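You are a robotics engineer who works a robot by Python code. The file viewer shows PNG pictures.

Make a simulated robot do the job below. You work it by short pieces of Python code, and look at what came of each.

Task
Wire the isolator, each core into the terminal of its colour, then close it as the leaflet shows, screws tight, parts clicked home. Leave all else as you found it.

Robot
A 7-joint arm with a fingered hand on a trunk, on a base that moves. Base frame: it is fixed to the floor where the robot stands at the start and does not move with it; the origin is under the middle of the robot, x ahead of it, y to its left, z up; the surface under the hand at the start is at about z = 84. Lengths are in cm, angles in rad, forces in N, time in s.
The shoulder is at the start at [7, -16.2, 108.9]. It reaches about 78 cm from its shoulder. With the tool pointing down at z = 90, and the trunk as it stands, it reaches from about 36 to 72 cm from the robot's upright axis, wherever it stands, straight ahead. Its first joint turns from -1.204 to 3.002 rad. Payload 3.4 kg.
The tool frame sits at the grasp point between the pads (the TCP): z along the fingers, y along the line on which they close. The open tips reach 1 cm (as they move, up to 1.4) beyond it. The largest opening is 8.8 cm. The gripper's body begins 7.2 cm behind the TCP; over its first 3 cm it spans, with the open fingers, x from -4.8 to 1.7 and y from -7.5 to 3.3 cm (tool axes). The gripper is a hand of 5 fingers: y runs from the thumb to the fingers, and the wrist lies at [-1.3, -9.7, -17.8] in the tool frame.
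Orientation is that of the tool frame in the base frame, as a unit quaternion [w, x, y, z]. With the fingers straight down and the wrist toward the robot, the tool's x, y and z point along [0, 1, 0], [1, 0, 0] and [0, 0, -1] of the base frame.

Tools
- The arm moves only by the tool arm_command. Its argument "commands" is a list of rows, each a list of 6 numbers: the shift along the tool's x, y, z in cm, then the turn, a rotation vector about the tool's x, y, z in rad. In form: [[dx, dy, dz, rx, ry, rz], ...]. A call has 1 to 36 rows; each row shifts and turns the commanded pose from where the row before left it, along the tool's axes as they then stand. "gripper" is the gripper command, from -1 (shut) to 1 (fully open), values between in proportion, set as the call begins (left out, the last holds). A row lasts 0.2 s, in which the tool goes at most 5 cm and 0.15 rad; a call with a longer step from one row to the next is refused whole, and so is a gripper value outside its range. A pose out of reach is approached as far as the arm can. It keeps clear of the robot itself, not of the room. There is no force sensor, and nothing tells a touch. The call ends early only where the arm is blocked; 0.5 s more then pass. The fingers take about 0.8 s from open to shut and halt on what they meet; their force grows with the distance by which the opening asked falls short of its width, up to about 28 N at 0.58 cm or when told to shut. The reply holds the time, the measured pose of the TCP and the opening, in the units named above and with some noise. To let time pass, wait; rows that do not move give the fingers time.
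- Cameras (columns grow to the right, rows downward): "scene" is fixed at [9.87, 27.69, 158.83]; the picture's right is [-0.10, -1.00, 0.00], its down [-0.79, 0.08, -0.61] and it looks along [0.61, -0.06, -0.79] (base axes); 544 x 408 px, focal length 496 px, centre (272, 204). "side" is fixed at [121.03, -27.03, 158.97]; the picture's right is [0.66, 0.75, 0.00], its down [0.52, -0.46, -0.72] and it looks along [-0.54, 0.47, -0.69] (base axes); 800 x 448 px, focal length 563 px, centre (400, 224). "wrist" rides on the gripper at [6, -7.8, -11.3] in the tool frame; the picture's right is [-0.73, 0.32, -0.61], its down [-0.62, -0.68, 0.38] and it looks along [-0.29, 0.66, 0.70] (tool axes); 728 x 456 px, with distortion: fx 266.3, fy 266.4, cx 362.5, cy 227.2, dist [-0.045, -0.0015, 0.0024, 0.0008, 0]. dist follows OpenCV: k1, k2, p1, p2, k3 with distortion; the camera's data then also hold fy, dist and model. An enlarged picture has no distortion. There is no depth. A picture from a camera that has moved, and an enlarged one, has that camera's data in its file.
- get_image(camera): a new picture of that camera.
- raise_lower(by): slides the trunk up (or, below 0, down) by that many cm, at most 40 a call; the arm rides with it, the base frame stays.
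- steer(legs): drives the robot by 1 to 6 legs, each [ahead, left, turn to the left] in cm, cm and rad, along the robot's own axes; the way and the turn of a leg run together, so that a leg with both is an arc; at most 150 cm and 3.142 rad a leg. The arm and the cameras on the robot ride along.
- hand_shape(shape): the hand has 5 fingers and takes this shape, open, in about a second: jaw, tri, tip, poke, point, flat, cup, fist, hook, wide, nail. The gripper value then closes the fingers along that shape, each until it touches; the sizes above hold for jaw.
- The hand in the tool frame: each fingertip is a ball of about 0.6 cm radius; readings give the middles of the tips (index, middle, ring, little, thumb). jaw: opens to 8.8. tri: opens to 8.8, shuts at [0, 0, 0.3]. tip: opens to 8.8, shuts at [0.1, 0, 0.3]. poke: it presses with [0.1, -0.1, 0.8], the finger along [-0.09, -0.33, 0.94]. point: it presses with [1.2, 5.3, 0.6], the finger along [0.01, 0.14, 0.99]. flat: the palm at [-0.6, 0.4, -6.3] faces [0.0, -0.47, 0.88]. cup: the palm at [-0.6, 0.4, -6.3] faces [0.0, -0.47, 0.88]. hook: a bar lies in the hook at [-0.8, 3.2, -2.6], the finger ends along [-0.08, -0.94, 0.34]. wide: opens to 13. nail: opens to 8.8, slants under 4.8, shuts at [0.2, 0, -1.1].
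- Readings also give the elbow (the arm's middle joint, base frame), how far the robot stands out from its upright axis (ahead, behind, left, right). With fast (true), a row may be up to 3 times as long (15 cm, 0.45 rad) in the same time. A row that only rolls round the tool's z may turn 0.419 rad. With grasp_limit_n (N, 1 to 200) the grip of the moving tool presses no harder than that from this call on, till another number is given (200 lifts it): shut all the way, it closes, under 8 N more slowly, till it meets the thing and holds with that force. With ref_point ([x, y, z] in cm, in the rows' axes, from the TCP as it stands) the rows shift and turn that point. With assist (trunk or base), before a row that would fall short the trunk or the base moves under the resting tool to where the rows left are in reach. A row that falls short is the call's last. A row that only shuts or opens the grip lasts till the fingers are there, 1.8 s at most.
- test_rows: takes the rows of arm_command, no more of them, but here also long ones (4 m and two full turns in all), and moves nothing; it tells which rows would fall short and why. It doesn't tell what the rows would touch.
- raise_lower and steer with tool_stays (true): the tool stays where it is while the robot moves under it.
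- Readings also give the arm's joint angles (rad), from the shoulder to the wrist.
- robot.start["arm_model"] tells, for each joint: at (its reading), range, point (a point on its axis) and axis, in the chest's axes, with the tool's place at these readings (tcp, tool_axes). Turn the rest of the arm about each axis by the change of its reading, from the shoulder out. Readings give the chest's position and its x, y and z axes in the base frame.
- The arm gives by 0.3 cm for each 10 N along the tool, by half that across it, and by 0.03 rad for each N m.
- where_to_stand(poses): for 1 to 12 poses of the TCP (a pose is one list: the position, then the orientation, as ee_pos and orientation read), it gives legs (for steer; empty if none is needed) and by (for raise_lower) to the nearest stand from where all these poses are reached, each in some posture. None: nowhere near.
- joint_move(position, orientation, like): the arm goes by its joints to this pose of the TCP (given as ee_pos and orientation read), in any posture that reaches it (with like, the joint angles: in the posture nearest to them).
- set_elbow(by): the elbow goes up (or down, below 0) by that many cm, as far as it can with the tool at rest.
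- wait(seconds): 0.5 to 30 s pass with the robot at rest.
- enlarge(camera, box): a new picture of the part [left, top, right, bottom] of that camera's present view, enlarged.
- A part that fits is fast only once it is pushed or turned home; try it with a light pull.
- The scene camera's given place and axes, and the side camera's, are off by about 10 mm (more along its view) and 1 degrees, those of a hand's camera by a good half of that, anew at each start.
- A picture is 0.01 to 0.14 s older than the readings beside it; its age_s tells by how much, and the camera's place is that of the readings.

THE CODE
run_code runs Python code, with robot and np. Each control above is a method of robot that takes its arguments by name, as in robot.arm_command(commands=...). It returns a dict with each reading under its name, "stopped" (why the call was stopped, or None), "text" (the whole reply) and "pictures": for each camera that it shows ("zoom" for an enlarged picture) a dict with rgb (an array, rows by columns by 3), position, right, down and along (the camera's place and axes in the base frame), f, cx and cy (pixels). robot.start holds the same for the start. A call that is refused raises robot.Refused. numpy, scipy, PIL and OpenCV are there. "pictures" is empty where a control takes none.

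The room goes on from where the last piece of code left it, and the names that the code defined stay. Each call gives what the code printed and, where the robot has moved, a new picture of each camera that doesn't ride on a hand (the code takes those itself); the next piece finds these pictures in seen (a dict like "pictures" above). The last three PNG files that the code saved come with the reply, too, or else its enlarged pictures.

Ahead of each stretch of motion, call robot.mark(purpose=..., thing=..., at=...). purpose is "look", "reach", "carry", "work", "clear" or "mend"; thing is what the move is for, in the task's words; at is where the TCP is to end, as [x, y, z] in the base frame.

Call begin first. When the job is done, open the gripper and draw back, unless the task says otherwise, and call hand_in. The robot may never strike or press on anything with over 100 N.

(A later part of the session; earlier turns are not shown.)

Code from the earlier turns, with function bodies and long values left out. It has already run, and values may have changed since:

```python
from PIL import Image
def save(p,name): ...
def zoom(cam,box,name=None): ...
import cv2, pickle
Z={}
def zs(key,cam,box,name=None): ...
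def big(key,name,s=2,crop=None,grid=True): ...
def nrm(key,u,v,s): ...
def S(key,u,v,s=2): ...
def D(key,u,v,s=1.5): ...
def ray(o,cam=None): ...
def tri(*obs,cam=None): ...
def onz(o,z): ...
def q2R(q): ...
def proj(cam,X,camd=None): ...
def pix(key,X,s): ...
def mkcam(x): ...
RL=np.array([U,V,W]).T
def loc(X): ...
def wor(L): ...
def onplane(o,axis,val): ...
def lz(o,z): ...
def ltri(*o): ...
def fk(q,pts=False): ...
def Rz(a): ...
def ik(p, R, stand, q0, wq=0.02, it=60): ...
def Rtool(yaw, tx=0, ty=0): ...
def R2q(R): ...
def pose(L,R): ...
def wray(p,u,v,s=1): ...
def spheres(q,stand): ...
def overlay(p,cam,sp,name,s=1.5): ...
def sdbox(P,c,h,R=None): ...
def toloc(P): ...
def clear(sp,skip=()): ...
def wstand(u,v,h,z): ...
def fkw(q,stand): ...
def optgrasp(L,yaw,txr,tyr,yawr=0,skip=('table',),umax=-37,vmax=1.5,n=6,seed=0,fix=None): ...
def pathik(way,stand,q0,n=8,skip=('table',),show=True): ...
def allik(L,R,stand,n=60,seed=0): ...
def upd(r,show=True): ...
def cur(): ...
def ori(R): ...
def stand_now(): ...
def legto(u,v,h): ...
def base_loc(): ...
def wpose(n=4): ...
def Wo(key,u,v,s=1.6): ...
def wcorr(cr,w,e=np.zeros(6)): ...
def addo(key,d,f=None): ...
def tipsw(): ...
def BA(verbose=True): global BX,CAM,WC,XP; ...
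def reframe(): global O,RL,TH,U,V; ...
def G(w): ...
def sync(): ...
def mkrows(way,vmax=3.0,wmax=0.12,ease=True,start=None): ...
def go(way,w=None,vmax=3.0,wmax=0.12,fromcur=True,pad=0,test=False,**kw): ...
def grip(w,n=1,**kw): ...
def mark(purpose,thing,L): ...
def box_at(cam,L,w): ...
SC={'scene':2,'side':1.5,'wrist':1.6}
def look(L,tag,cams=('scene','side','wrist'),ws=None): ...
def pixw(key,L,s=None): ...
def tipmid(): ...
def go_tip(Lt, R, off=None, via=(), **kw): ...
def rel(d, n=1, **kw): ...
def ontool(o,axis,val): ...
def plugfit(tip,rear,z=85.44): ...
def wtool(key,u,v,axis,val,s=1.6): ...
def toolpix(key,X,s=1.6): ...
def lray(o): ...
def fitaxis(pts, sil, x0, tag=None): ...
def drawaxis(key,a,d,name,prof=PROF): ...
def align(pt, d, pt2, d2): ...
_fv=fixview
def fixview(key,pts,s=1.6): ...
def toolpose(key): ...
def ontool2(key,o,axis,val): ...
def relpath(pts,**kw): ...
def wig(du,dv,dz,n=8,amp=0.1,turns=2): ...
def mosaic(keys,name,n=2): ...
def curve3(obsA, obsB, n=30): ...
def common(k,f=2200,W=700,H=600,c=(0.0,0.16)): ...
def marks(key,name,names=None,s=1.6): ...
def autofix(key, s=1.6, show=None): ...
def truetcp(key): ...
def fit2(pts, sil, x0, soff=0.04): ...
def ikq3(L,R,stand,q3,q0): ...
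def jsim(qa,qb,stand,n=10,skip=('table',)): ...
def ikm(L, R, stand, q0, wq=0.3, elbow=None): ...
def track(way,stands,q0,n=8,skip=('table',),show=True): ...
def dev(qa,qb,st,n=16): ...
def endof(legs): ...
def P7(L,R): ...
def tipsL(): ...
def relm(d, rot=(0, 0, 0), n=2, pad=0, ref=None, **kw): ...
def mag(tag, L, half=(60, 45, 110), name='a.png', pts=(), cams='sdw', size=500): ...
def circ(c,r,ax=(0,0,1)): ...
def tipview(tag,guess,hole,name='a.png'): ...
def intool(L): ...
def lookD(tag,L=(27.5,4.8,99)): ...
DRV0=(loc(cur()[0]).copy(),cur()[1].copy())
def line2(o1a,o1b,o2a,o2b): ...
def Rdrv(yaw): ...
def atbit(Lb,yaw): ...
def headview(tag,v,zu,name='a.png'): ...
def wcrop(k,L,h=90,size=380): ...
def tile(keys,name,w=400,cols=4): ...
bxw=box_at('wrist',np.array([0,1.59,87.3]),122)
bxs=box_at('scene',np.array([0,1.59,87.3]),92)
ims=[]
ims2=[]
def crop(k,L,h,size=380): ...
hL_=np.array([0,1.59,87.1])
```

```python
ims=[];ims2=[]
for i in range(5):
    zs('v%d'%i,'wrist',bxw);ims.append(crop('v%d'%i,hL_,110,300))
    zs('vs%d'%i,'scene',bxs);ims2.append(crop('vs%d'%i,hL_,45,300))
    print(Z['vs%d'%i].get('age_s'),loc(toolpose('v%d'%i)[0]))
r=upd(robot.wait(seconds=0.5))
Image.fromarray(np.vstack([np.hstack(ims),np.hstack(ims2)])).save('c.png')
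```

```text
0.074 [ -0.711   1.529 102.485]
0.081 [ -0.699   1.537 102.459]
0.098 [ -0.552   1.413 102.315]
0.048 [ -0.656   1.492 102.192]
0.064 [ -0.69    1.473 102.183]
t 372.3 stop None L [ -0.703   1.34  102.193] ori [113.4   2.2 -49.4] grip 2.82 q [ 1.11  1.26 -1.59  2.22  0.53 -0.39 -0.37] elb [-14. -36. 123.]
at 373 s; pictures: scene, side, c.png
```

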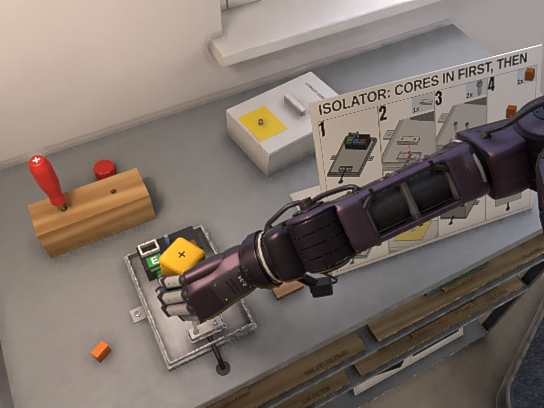

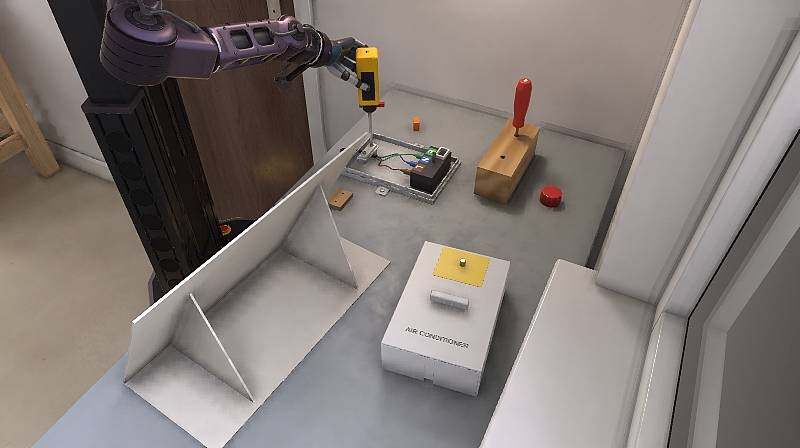

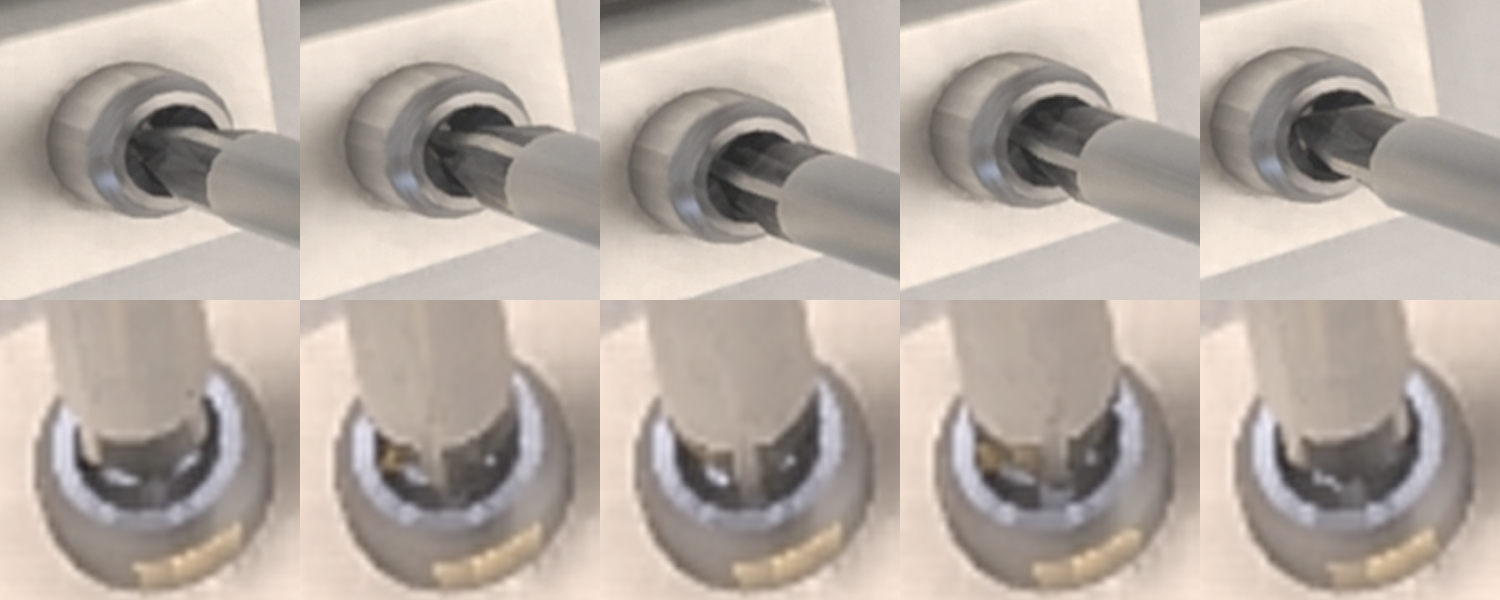

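```python
mark('carry','power driver',DRV0[0] if isinstance(DRV0,(tuple,list)) else (27.9,5.05,101.4))
relpath([[0,0,0.5],[0.0,0,1.2],[0.4,0,2.2],[1.2,0,3.2],[2.0,0,3.8]]+[[2.0,0,3.8]]*3)
look((0,0,87.5),'l2f',ws={'wrist':150})
a=[crop(k,np.array([0,v,87.17]),50,380) for k in ('rt0_s','l2f_s') for v in (1.595,-1.605)]
b=[crop(k,np.array([0,v,87.17]),70,380) for k in ('rt0_w','l2f_w') for v in (1.595,-1.605)]
Image.fromarray(np.vstack([np.hstack(a),np.hstack(b)])).save('a.png')
```

```text
t 374.8 stop None L [  1.846   1.261 105.613] ori [113.2   2.4 -49.1] grip 2.84 q [ 1.31  1.27 -1.65  2.19  0.83 -0.41 -0.56] elb [-14. -36. 125.]
at 375 s; pictures: scene, side, b.png, c.png, a.png
```

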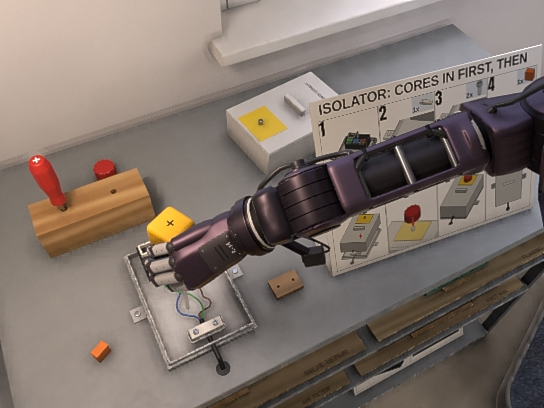

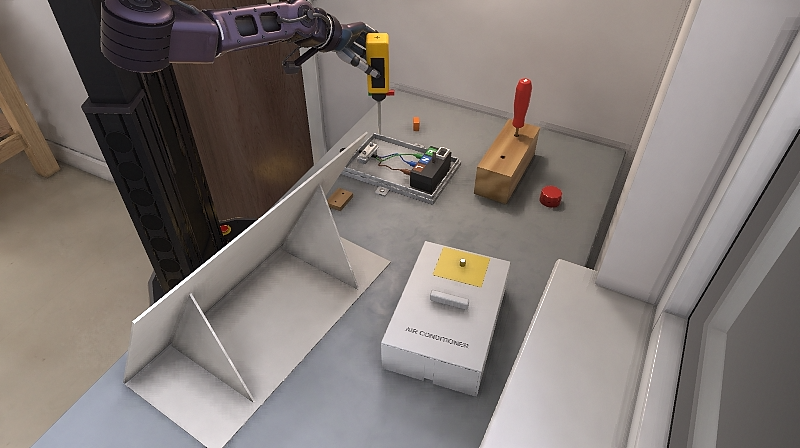

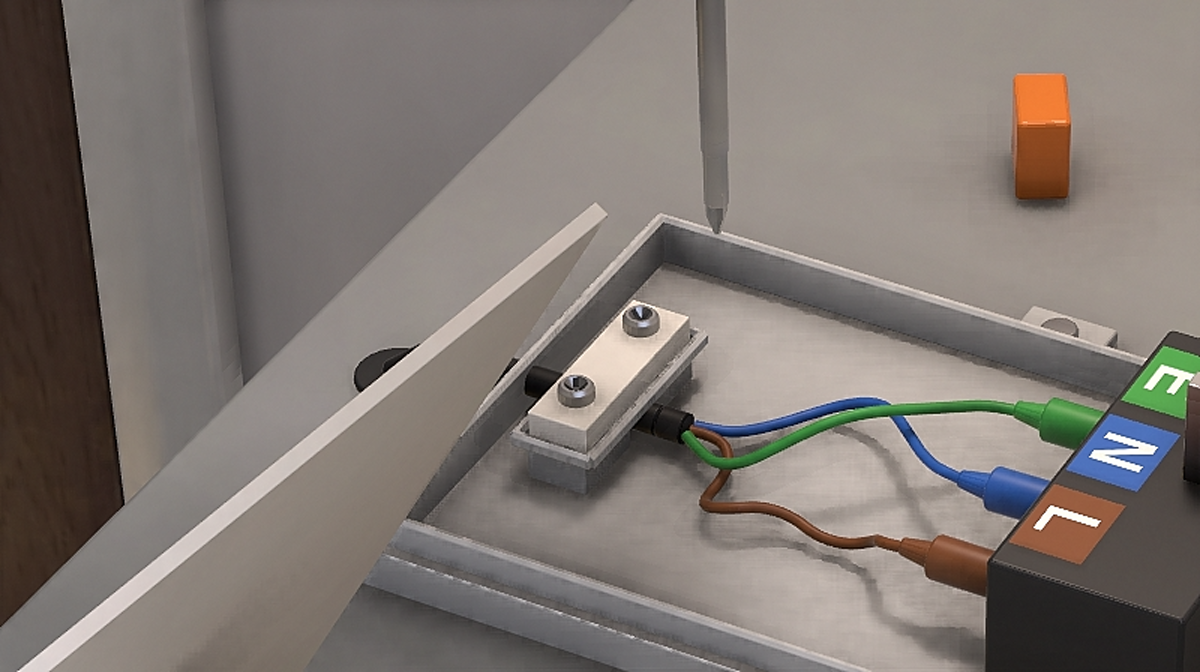

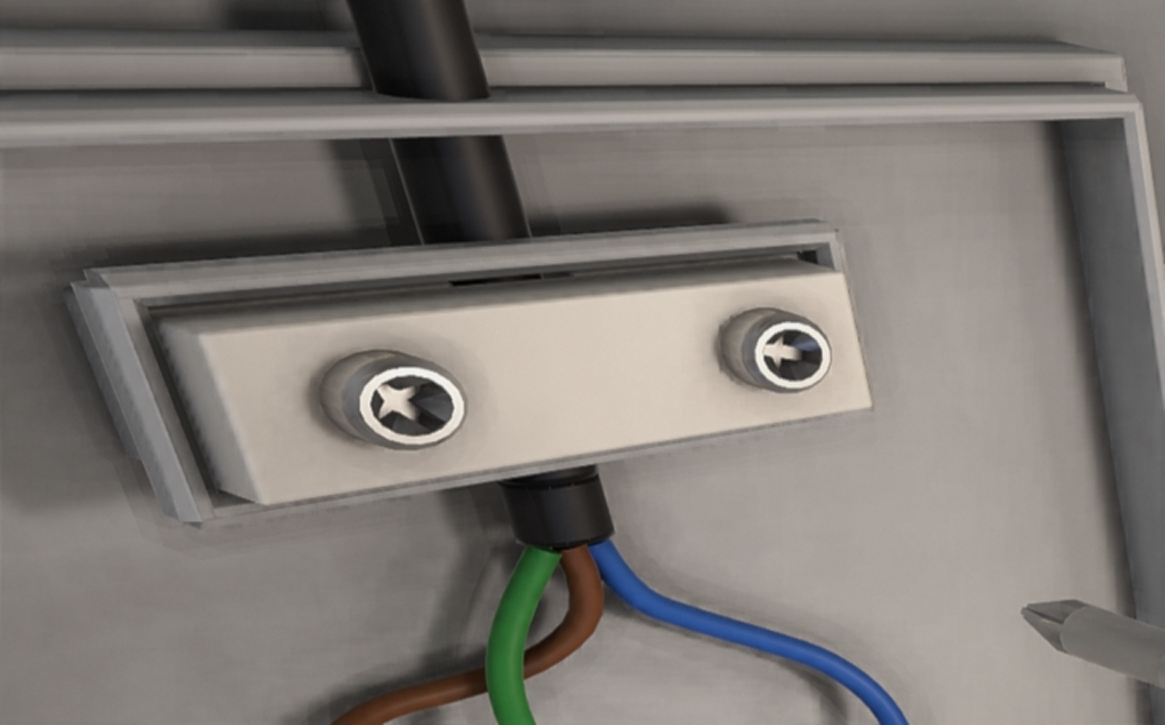

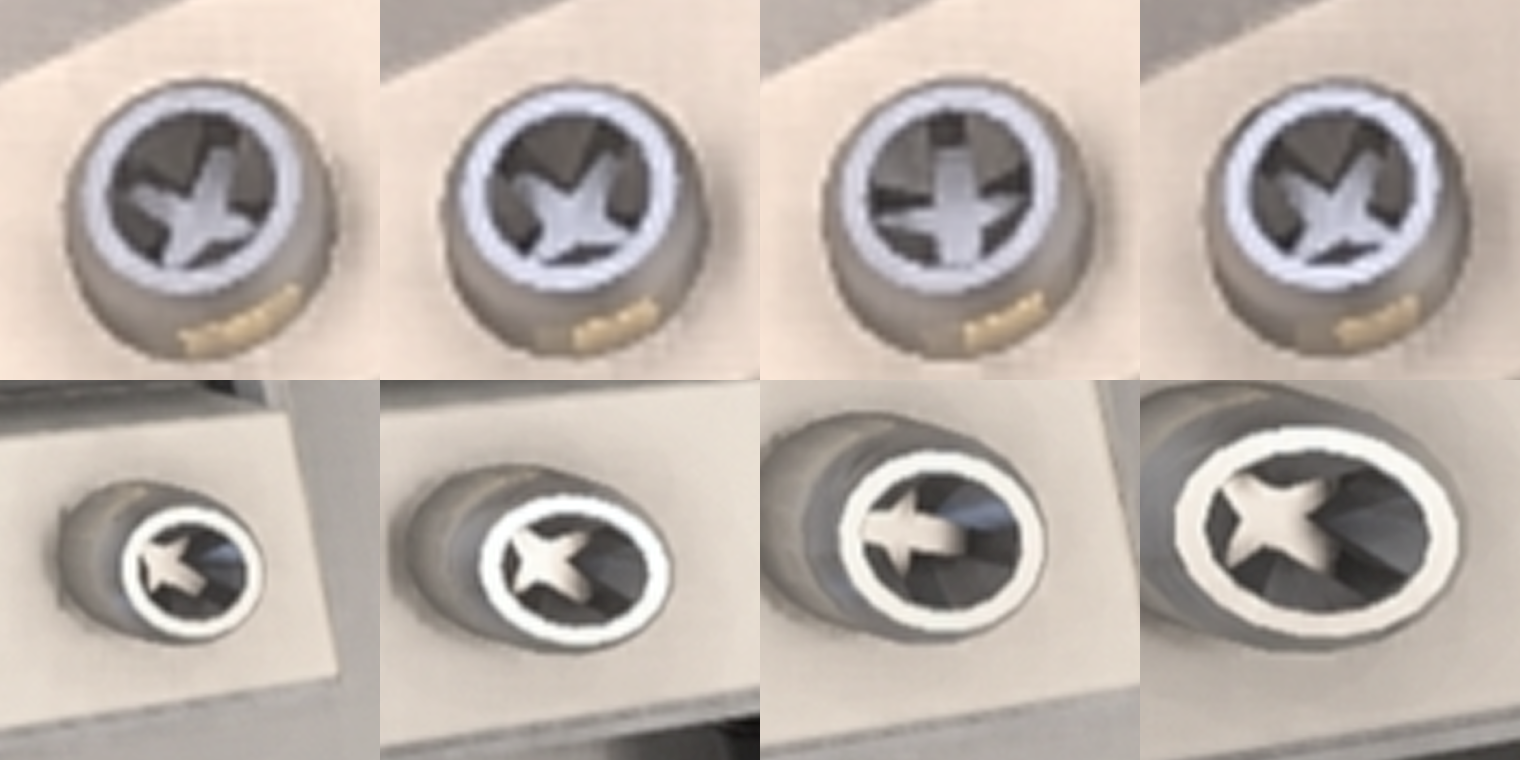

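```python
a=[crop(k,np.array([0,v,87.55]),50,300) for k in ('s2i_s',) for v in (1.595,-1.605)]
a+=[crop(k,np.array([0,-1.605,87.2]),50,300) for k in ('b2g_s','b2h_s','b2i_s')]
b=[crop(k,np.array([0,-1.605,87.1]),110,300) for k in ('b2h_w','t1','t2','t3','u1')]
c=[crop(k,np.array([0,-1.605,87.1]),110,300) for k in ('u2','u3','b2j_w')]+[crop(k,np.array([0,1.605,87.1]),110,300) for k in ('b1e_w','t5')]
Image.fromarray(np.vstack([np.hstack(a),np.hstack(b),np.hstack(c)])).save('a.png')
a=[crop(k,np.array([0,v,87.55]),50,380) for k in ('s2i_s','dg_s','dr_s') for v in (1.595,-1.605) if 0<pixw(k,np.array([0,v,87.55]))[0]<1088]
print(len(a))
```

```text
2
at 375 s; pictures: a.png
```

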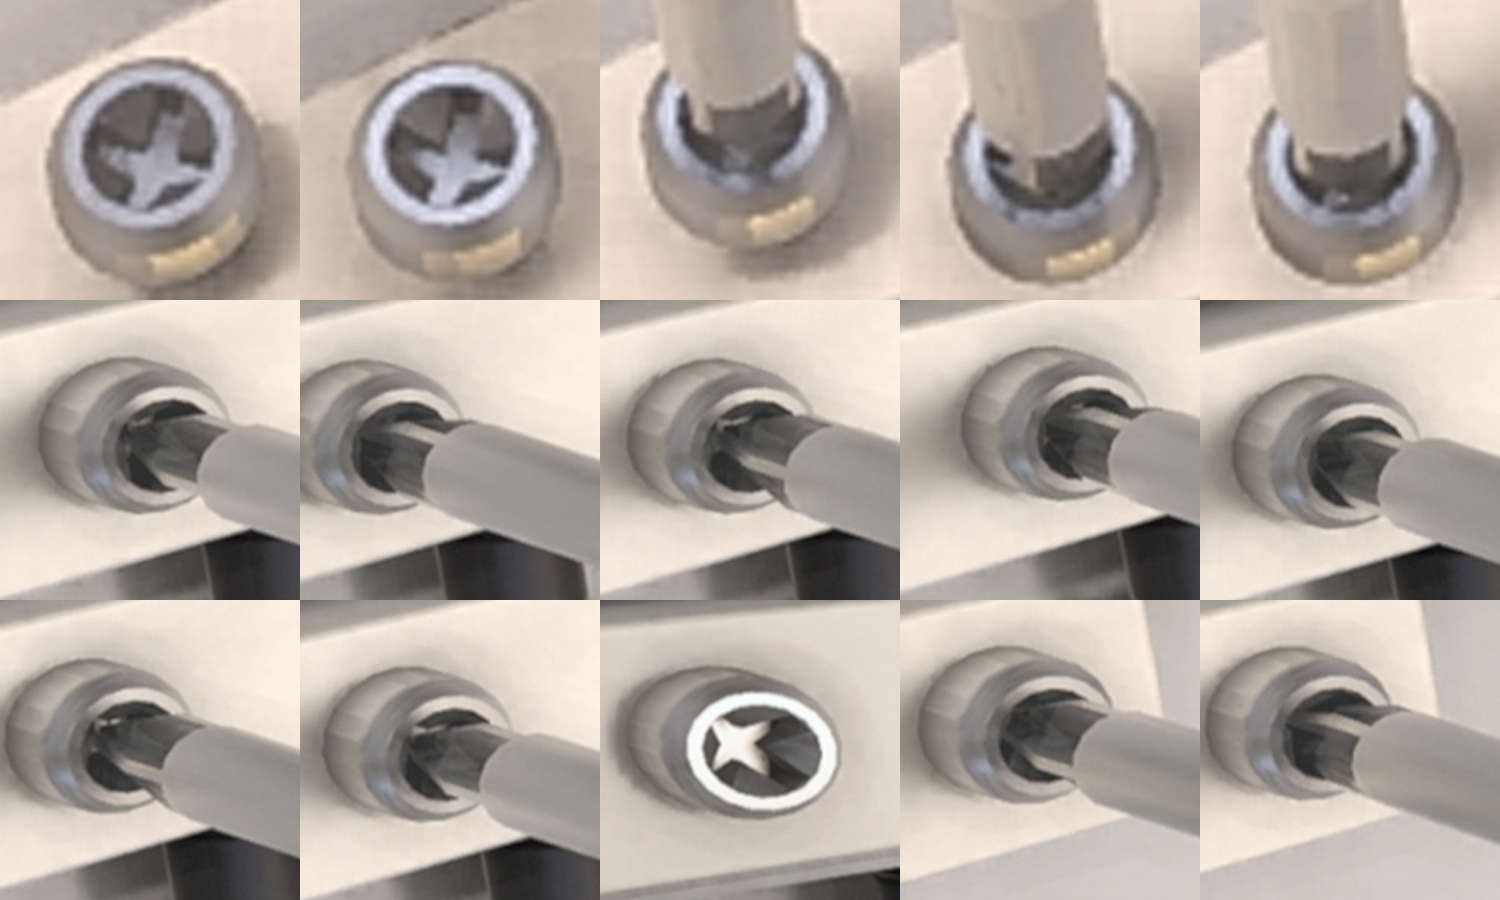

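```python
def crop2(k,L,h,size=380,g=0.55):
    s=SC[Z[k]['cam']];u,v=pixw(k,L);im=np.asarray(Z[k]['rgb']).astype(np.uint8);m=size/(2*h)
    M=np.array([[s*m,0,(s/2-(u-h))*m],[0,s*m,(s/2-(v-h))*m]]);o=cv2.warpAffine(im,M,(size,size),flags=cv2.INTER_CUBIC).astype(float).mean(2)
    lo,hi=np.percentile(o,[0.3,90]);o=(np.clip((o-lo)/(hi-lo),0,1)**g*255).astype(np.uint8);o=np.dstack([o]*3);cv2.putText(o,k,(5,15),0,0.5,(255,0,0),1);return o
P=np.array([0,1.595,87.15])
a=[crop2(k,P,42) for k in ('l2c_s','l2d_s','l2e_s','vs0')];b=[crop2(k,P,42) for k in ('vs1','vs2','vs3','vs4')]
Pr=np.array([0,-1.605,87.15])
c=[crop2('l2f_s',P,42),crop2('b2h_s',Pr,42),crop2('b2i_s',Pr,42),crop2('b2j_s',Pr,42)]
Image.fromarray(np.vstack([np.hstack(a),np.hstack(b),np.hstack(c)])).save('a.png')
a=[crop2(k,P,75) for k in ('l2c_w','l2d_w','l2e_w')]+[crop2('v0',P,90)];b=[crop2(k,P,90) for k in ('v1','v2','v3','v4')]
Image.fromarray(np.vstack([np.hstack(a),np.hstack(b)])).save('b.png')
```

```text
at 375 s; pictures: a.png, b.png
```

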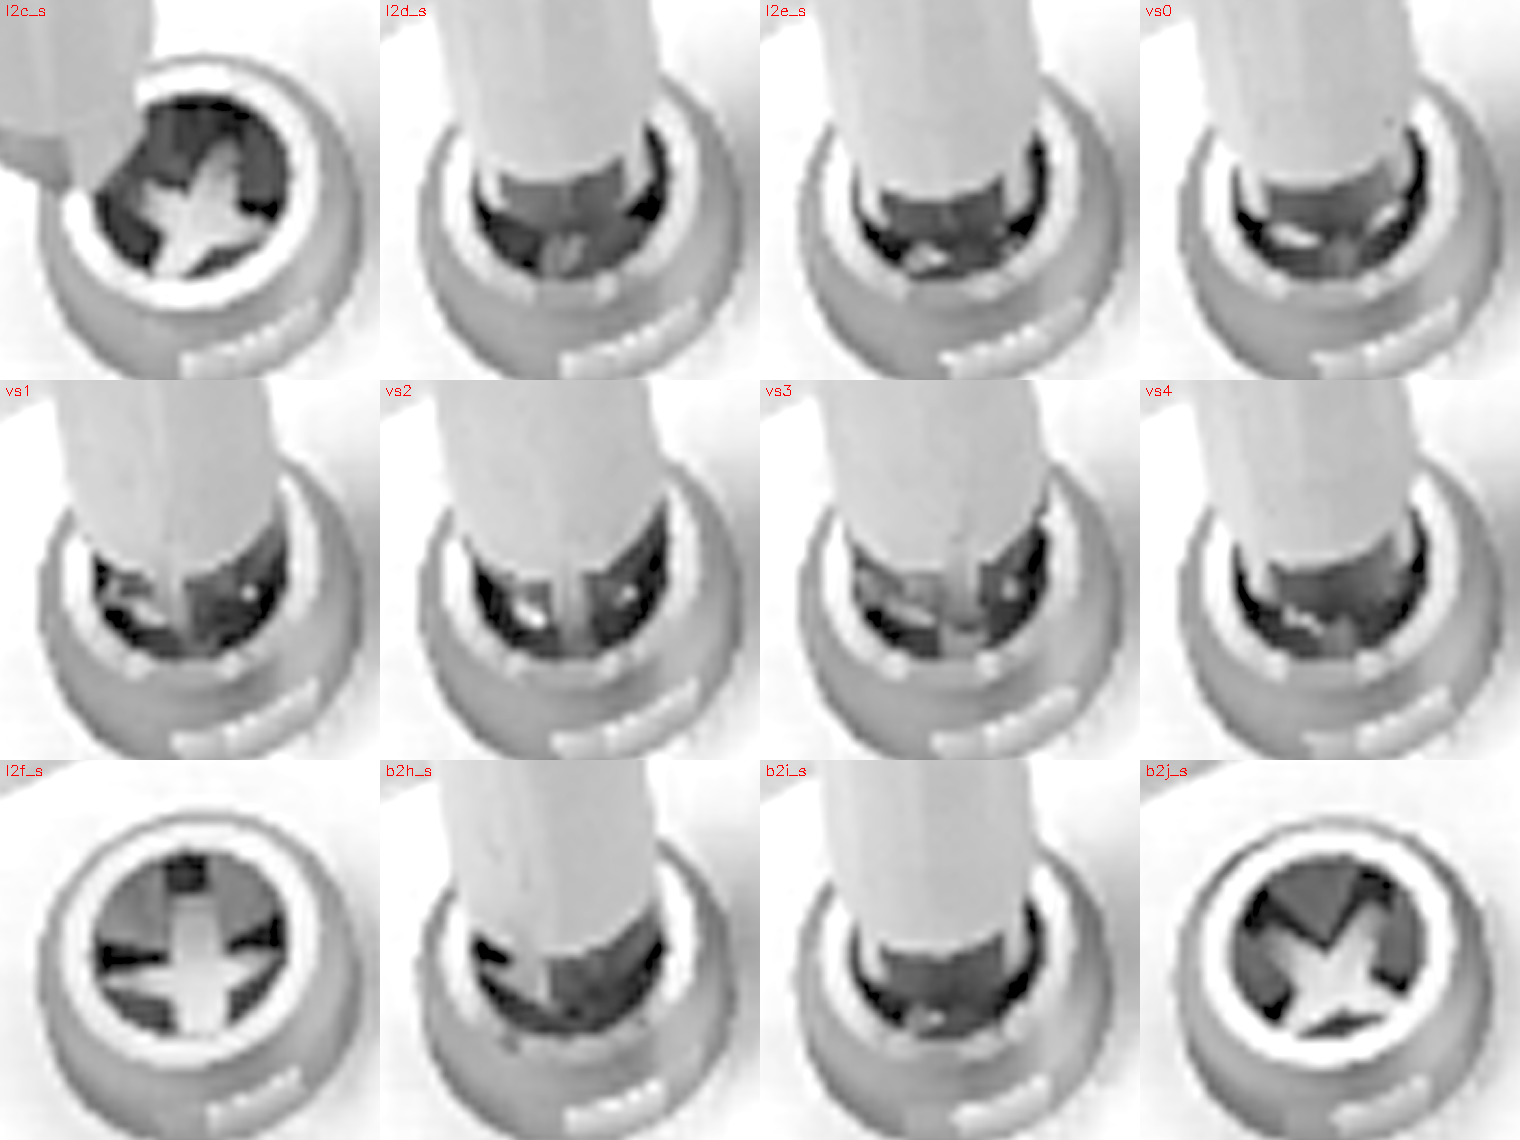

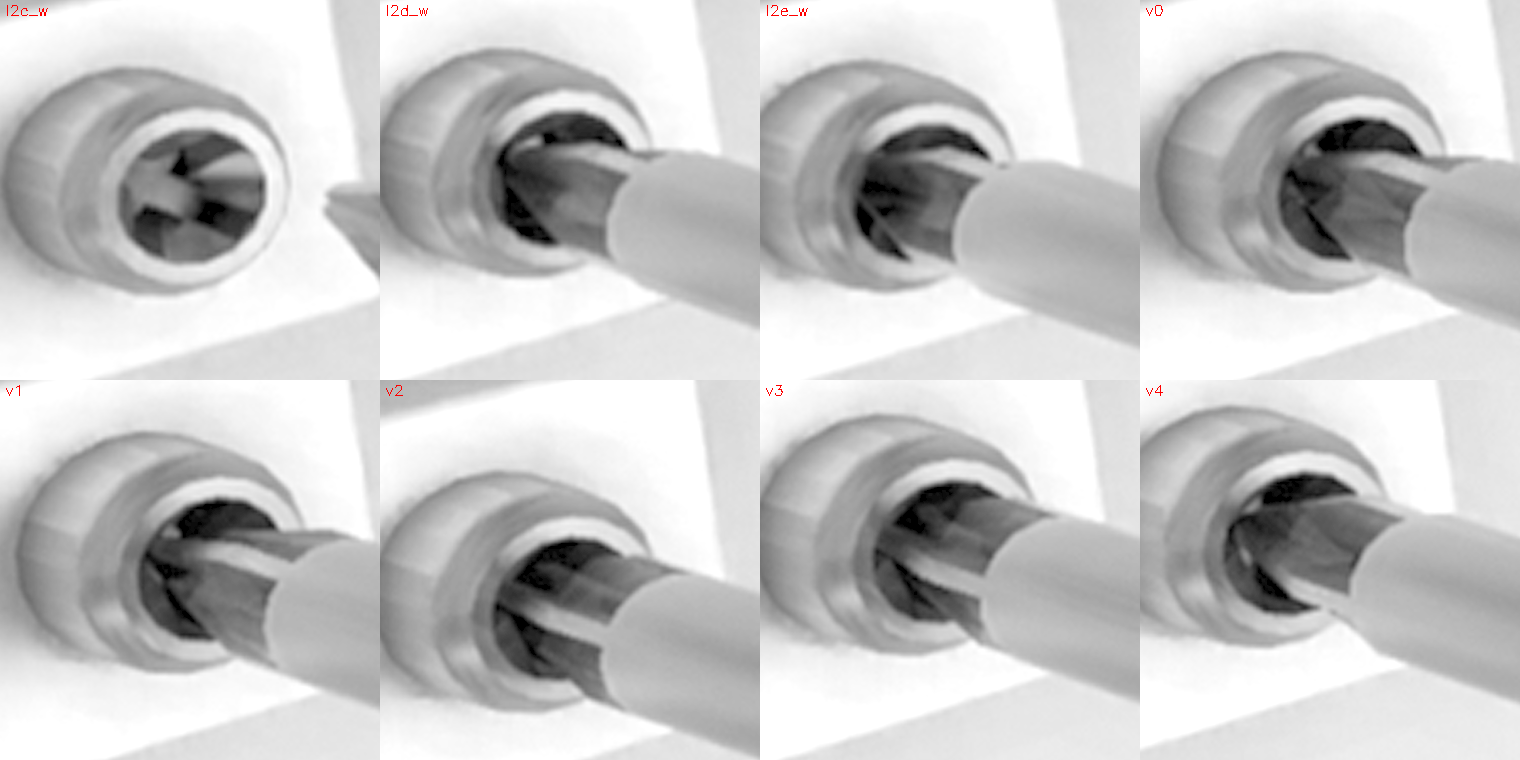

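```python
look((1.2,0.5,89),'r2a',ws={'wrist':200})
print(ltri(D('l2f_d',717,233),Wo('l2f_w',1022,612)))
```

```text
(array([ 2.151,  1.553, 90.193]), np.float64(0.047))
at 375 s; pictures: a.png, b.png, c.png
```

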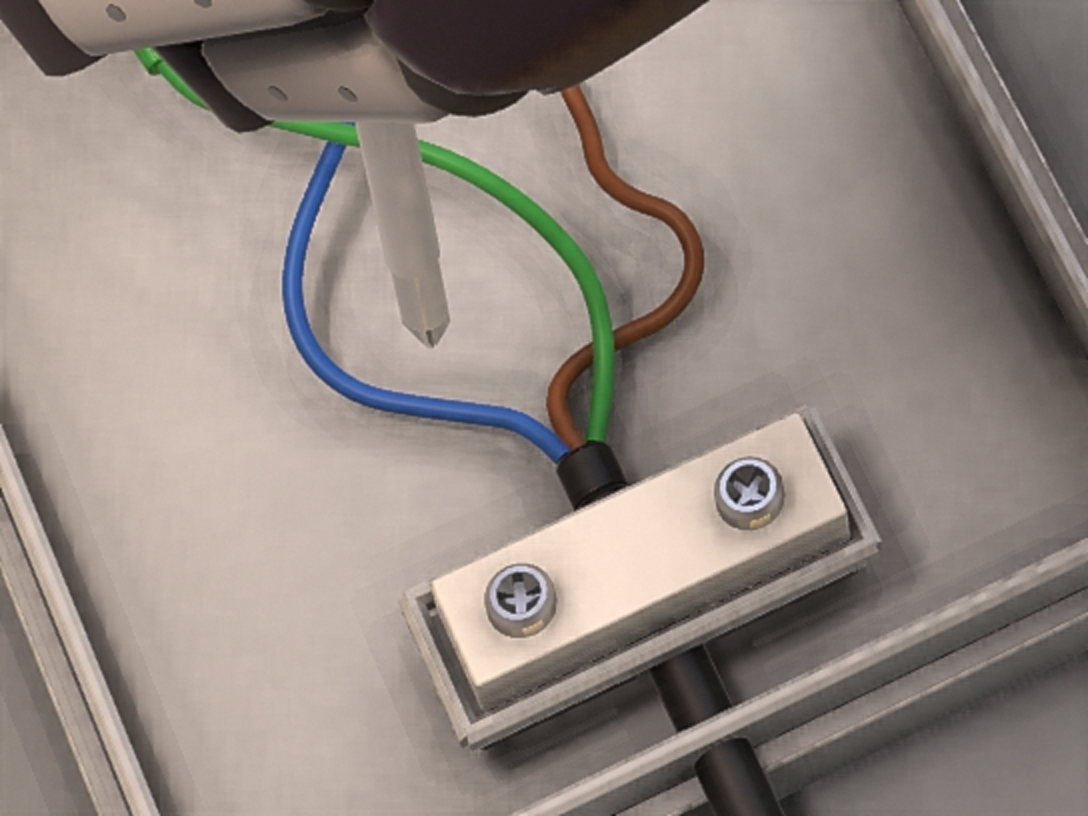

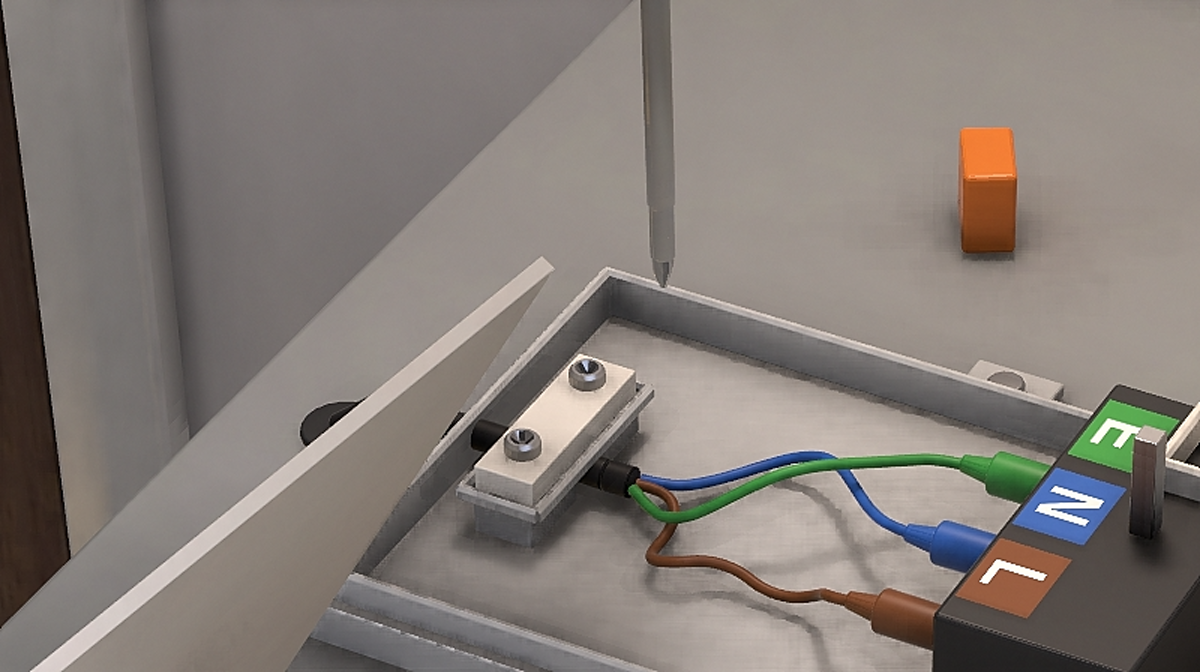

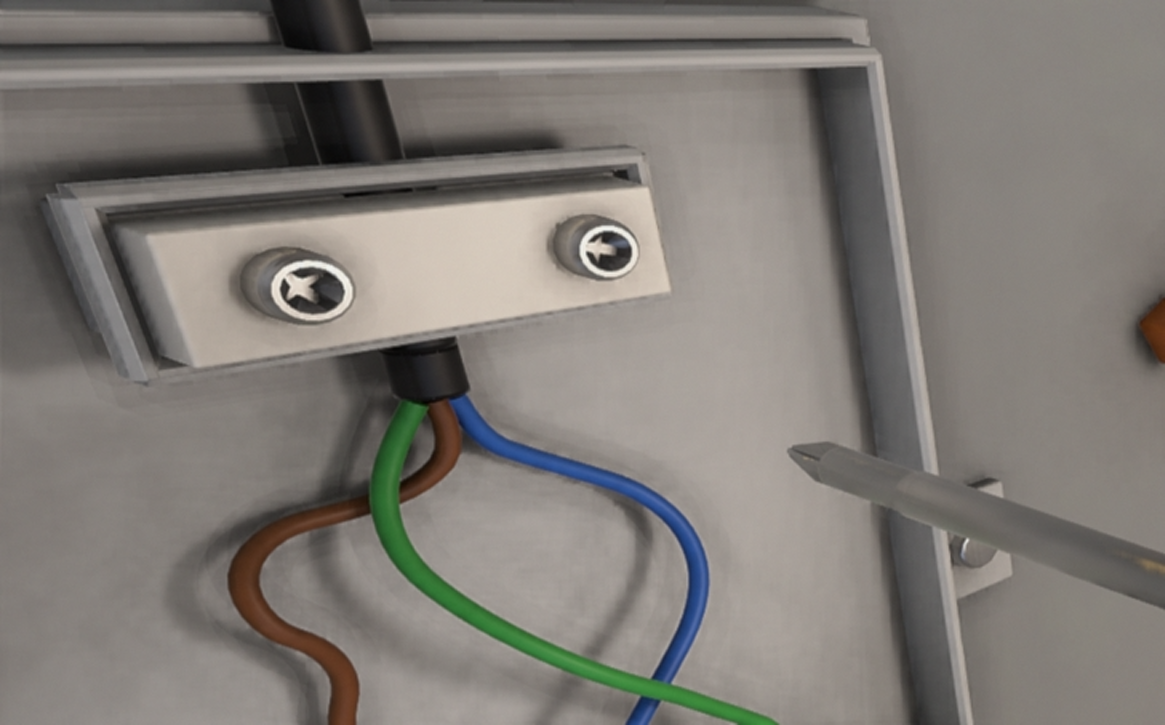

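```python
_fv('r2a_w',{'sL':(608,250),'sR':(312,290)},1.6)
tipL,e=ltri(S('r2a_s',431,345),D('r2a_d',663,286),Wo('r2a_w',789,451));print(tipL,e)
ax=line2(S('r2a_s',425,315),S('r2a_s',386,128),D('r2a_d',662,258),D('r2a_d',655,5));print(ax)
p,R=cur();offD=R.T@(wor(tipL)-p);axD=R.T@RL@ax;print(offD,axD)
mark('work','right clamp screw',loc(p)+np.array([-0.01,-1.605,86.5])-tipL)
d=np.array([-0.01,-1.605,87.65])-tipL
relpath([d*[0.15,0.15,0.08],d*[0.45,0.45,0.3],d*[0.75,0.75,0.58],d*[0.95,0.95,0.85],d]+[d]*5)
look((0,-1.6,87.5),'r2b');mag('r2b',np.array([0,-1.6,87.5]),half=(100,50,160),name='a.png')
```

```text
view fix [ 0.076 -0.007  0.024] res [ 0.2  0.1 -0.1  0.4]
[ 2.203  1.519 90.27 ] 0.036
[-0.008  0.023 -1.   ]
[11.308  0.735 10.353] [0.754 0.066 0.654]
t 376.8 stop None L [ -0.577  -1.79  103.003] ori [112.9   2.4 -49.1] grip 2.77 q [ 1.17  1.37 -1.65  2.25  0.66 -0.33 -0.49] elb [-17. -39. 125.]
at 377 s; pictures: scene, side, b.png, c.png, a.png
```

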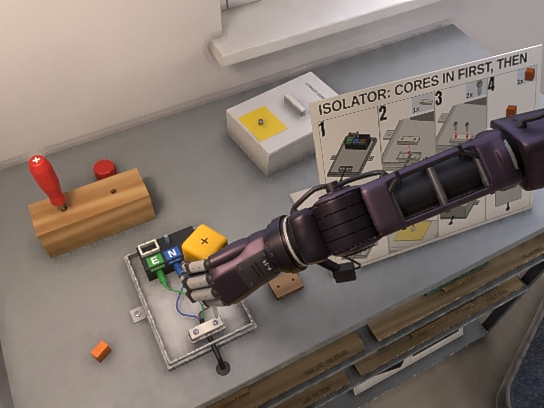

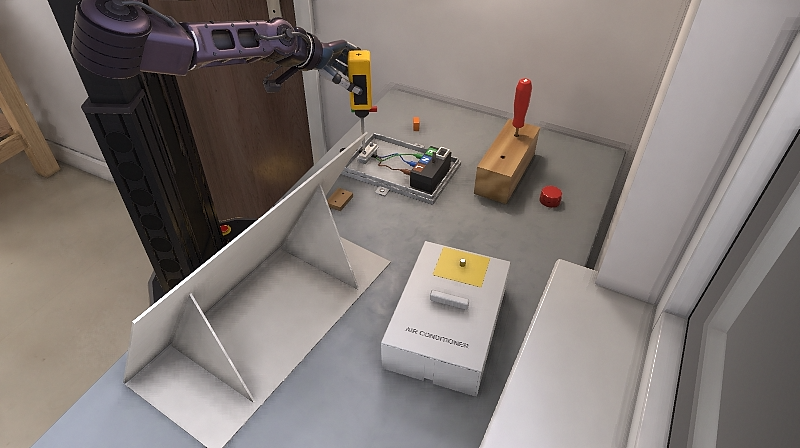

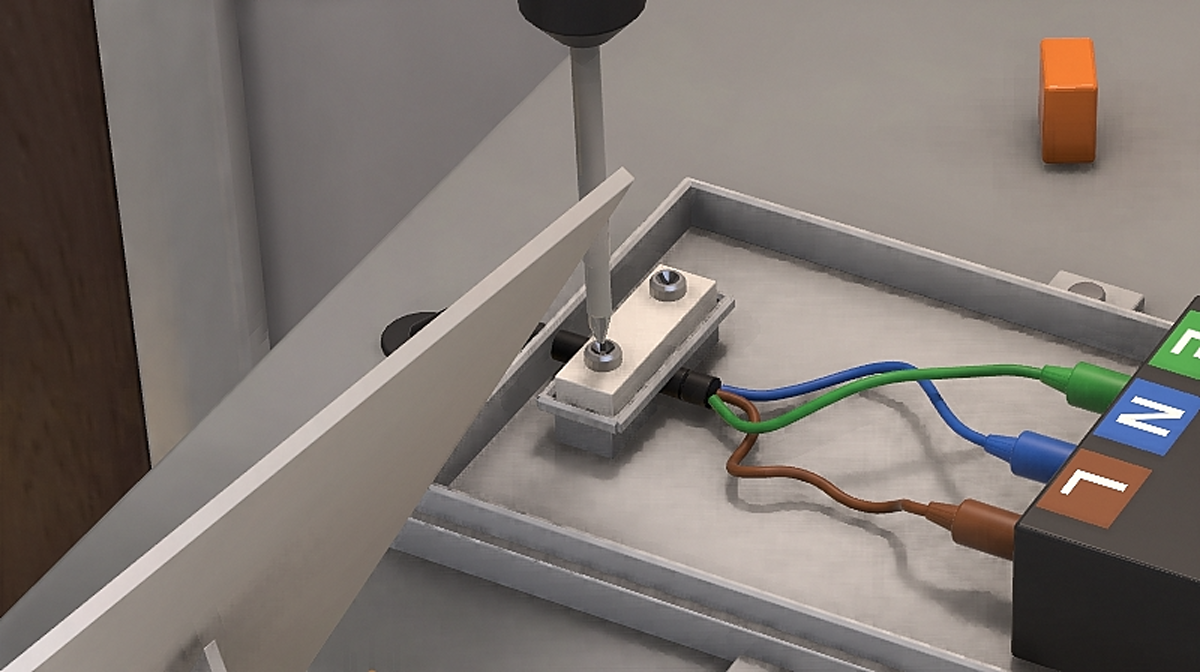

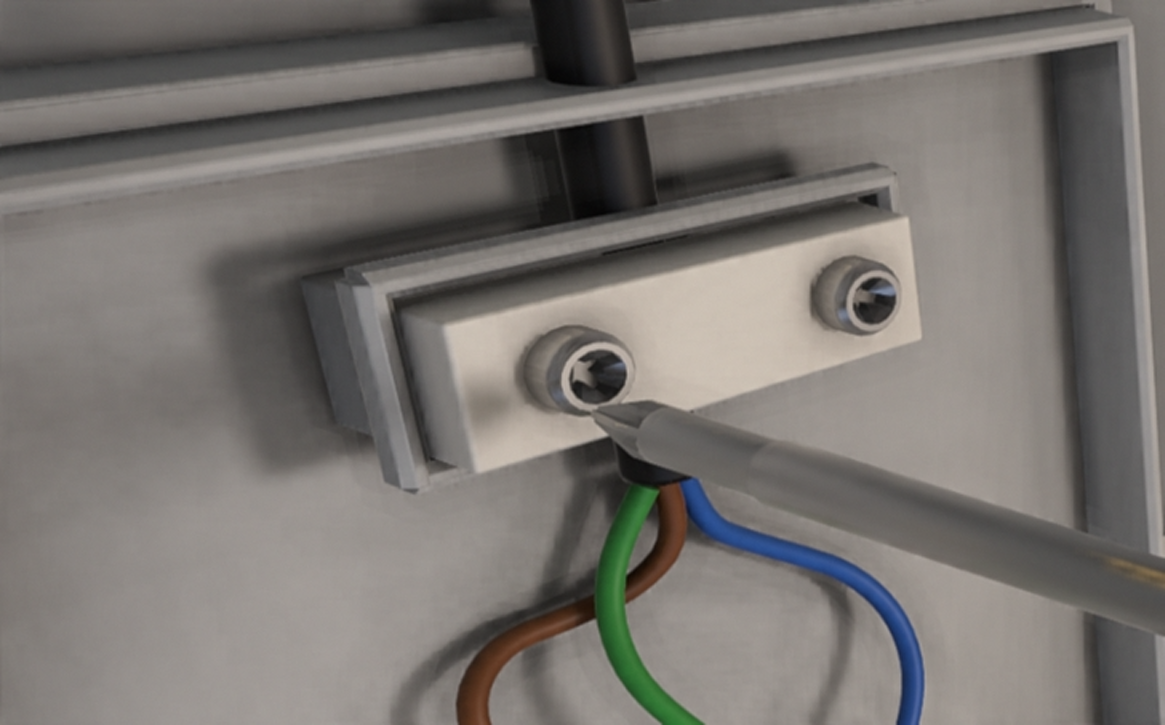

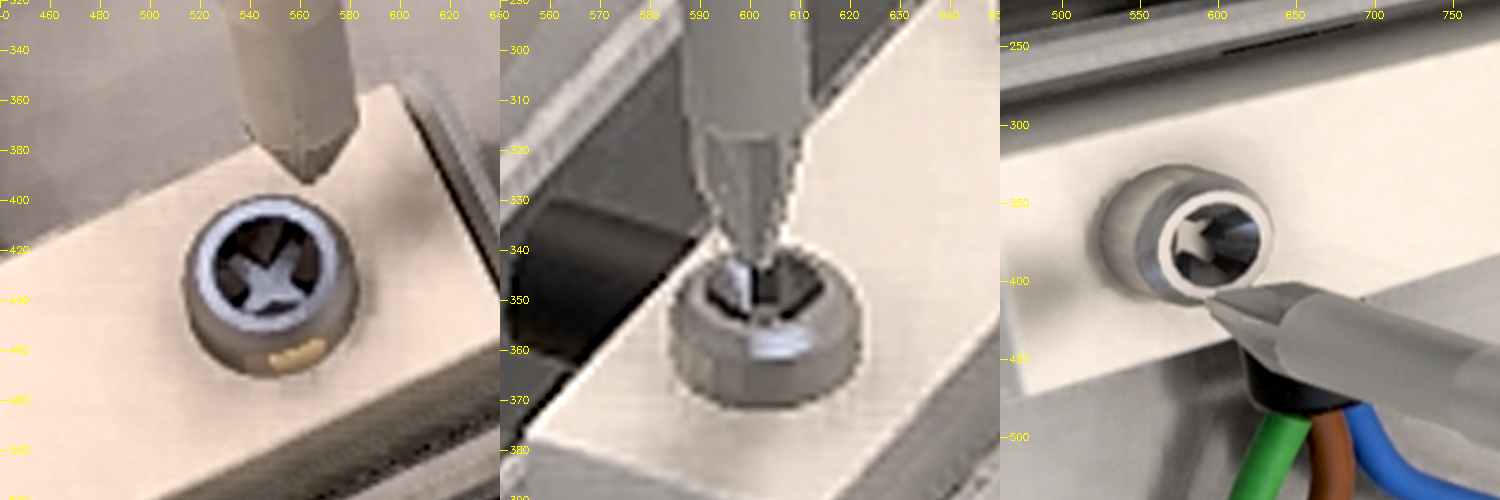

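```python
_fv('r2b_w',{'sL':(873,299),'sR':(598,375)},1.6)
tipL,e=ltri(S('r2b_s',563,391),D('r2b_d',601,342),Wo('r2b_w',593,413));print(tipL,e)
d=np.array([-0.01,-1.605,86.85])-tipL;print(d)
relpath([d*[0.95,0.95,0.15],d*[1.05,1.05,0.55],d*[1.05,1.05,1]])
look((0,-1.6,87.5),'r2c');mag('r2c',np.array([0,-1.6,87.3]),half=(100,50,160),name='a.png')
```

```text
view fix [ 0.004 -0.007  0.001] res [ 0.2 -0.1 -0.2  0.1]
[ 0.168 -1.955 87.607] 0.037
[-0.178  0.35  -0.757]
t 377.8 stop None L [ -0.795  -1.398 102.263] ori [113.    2.3 -49.3] grip 2.77 q [ 1.12  1.36 -1.62  2.24  0.58 -0.33 -0.44] elb [-16. -39. 124.]
at 378 s; pictures: scene, side, b.png, c.png, a.png
```

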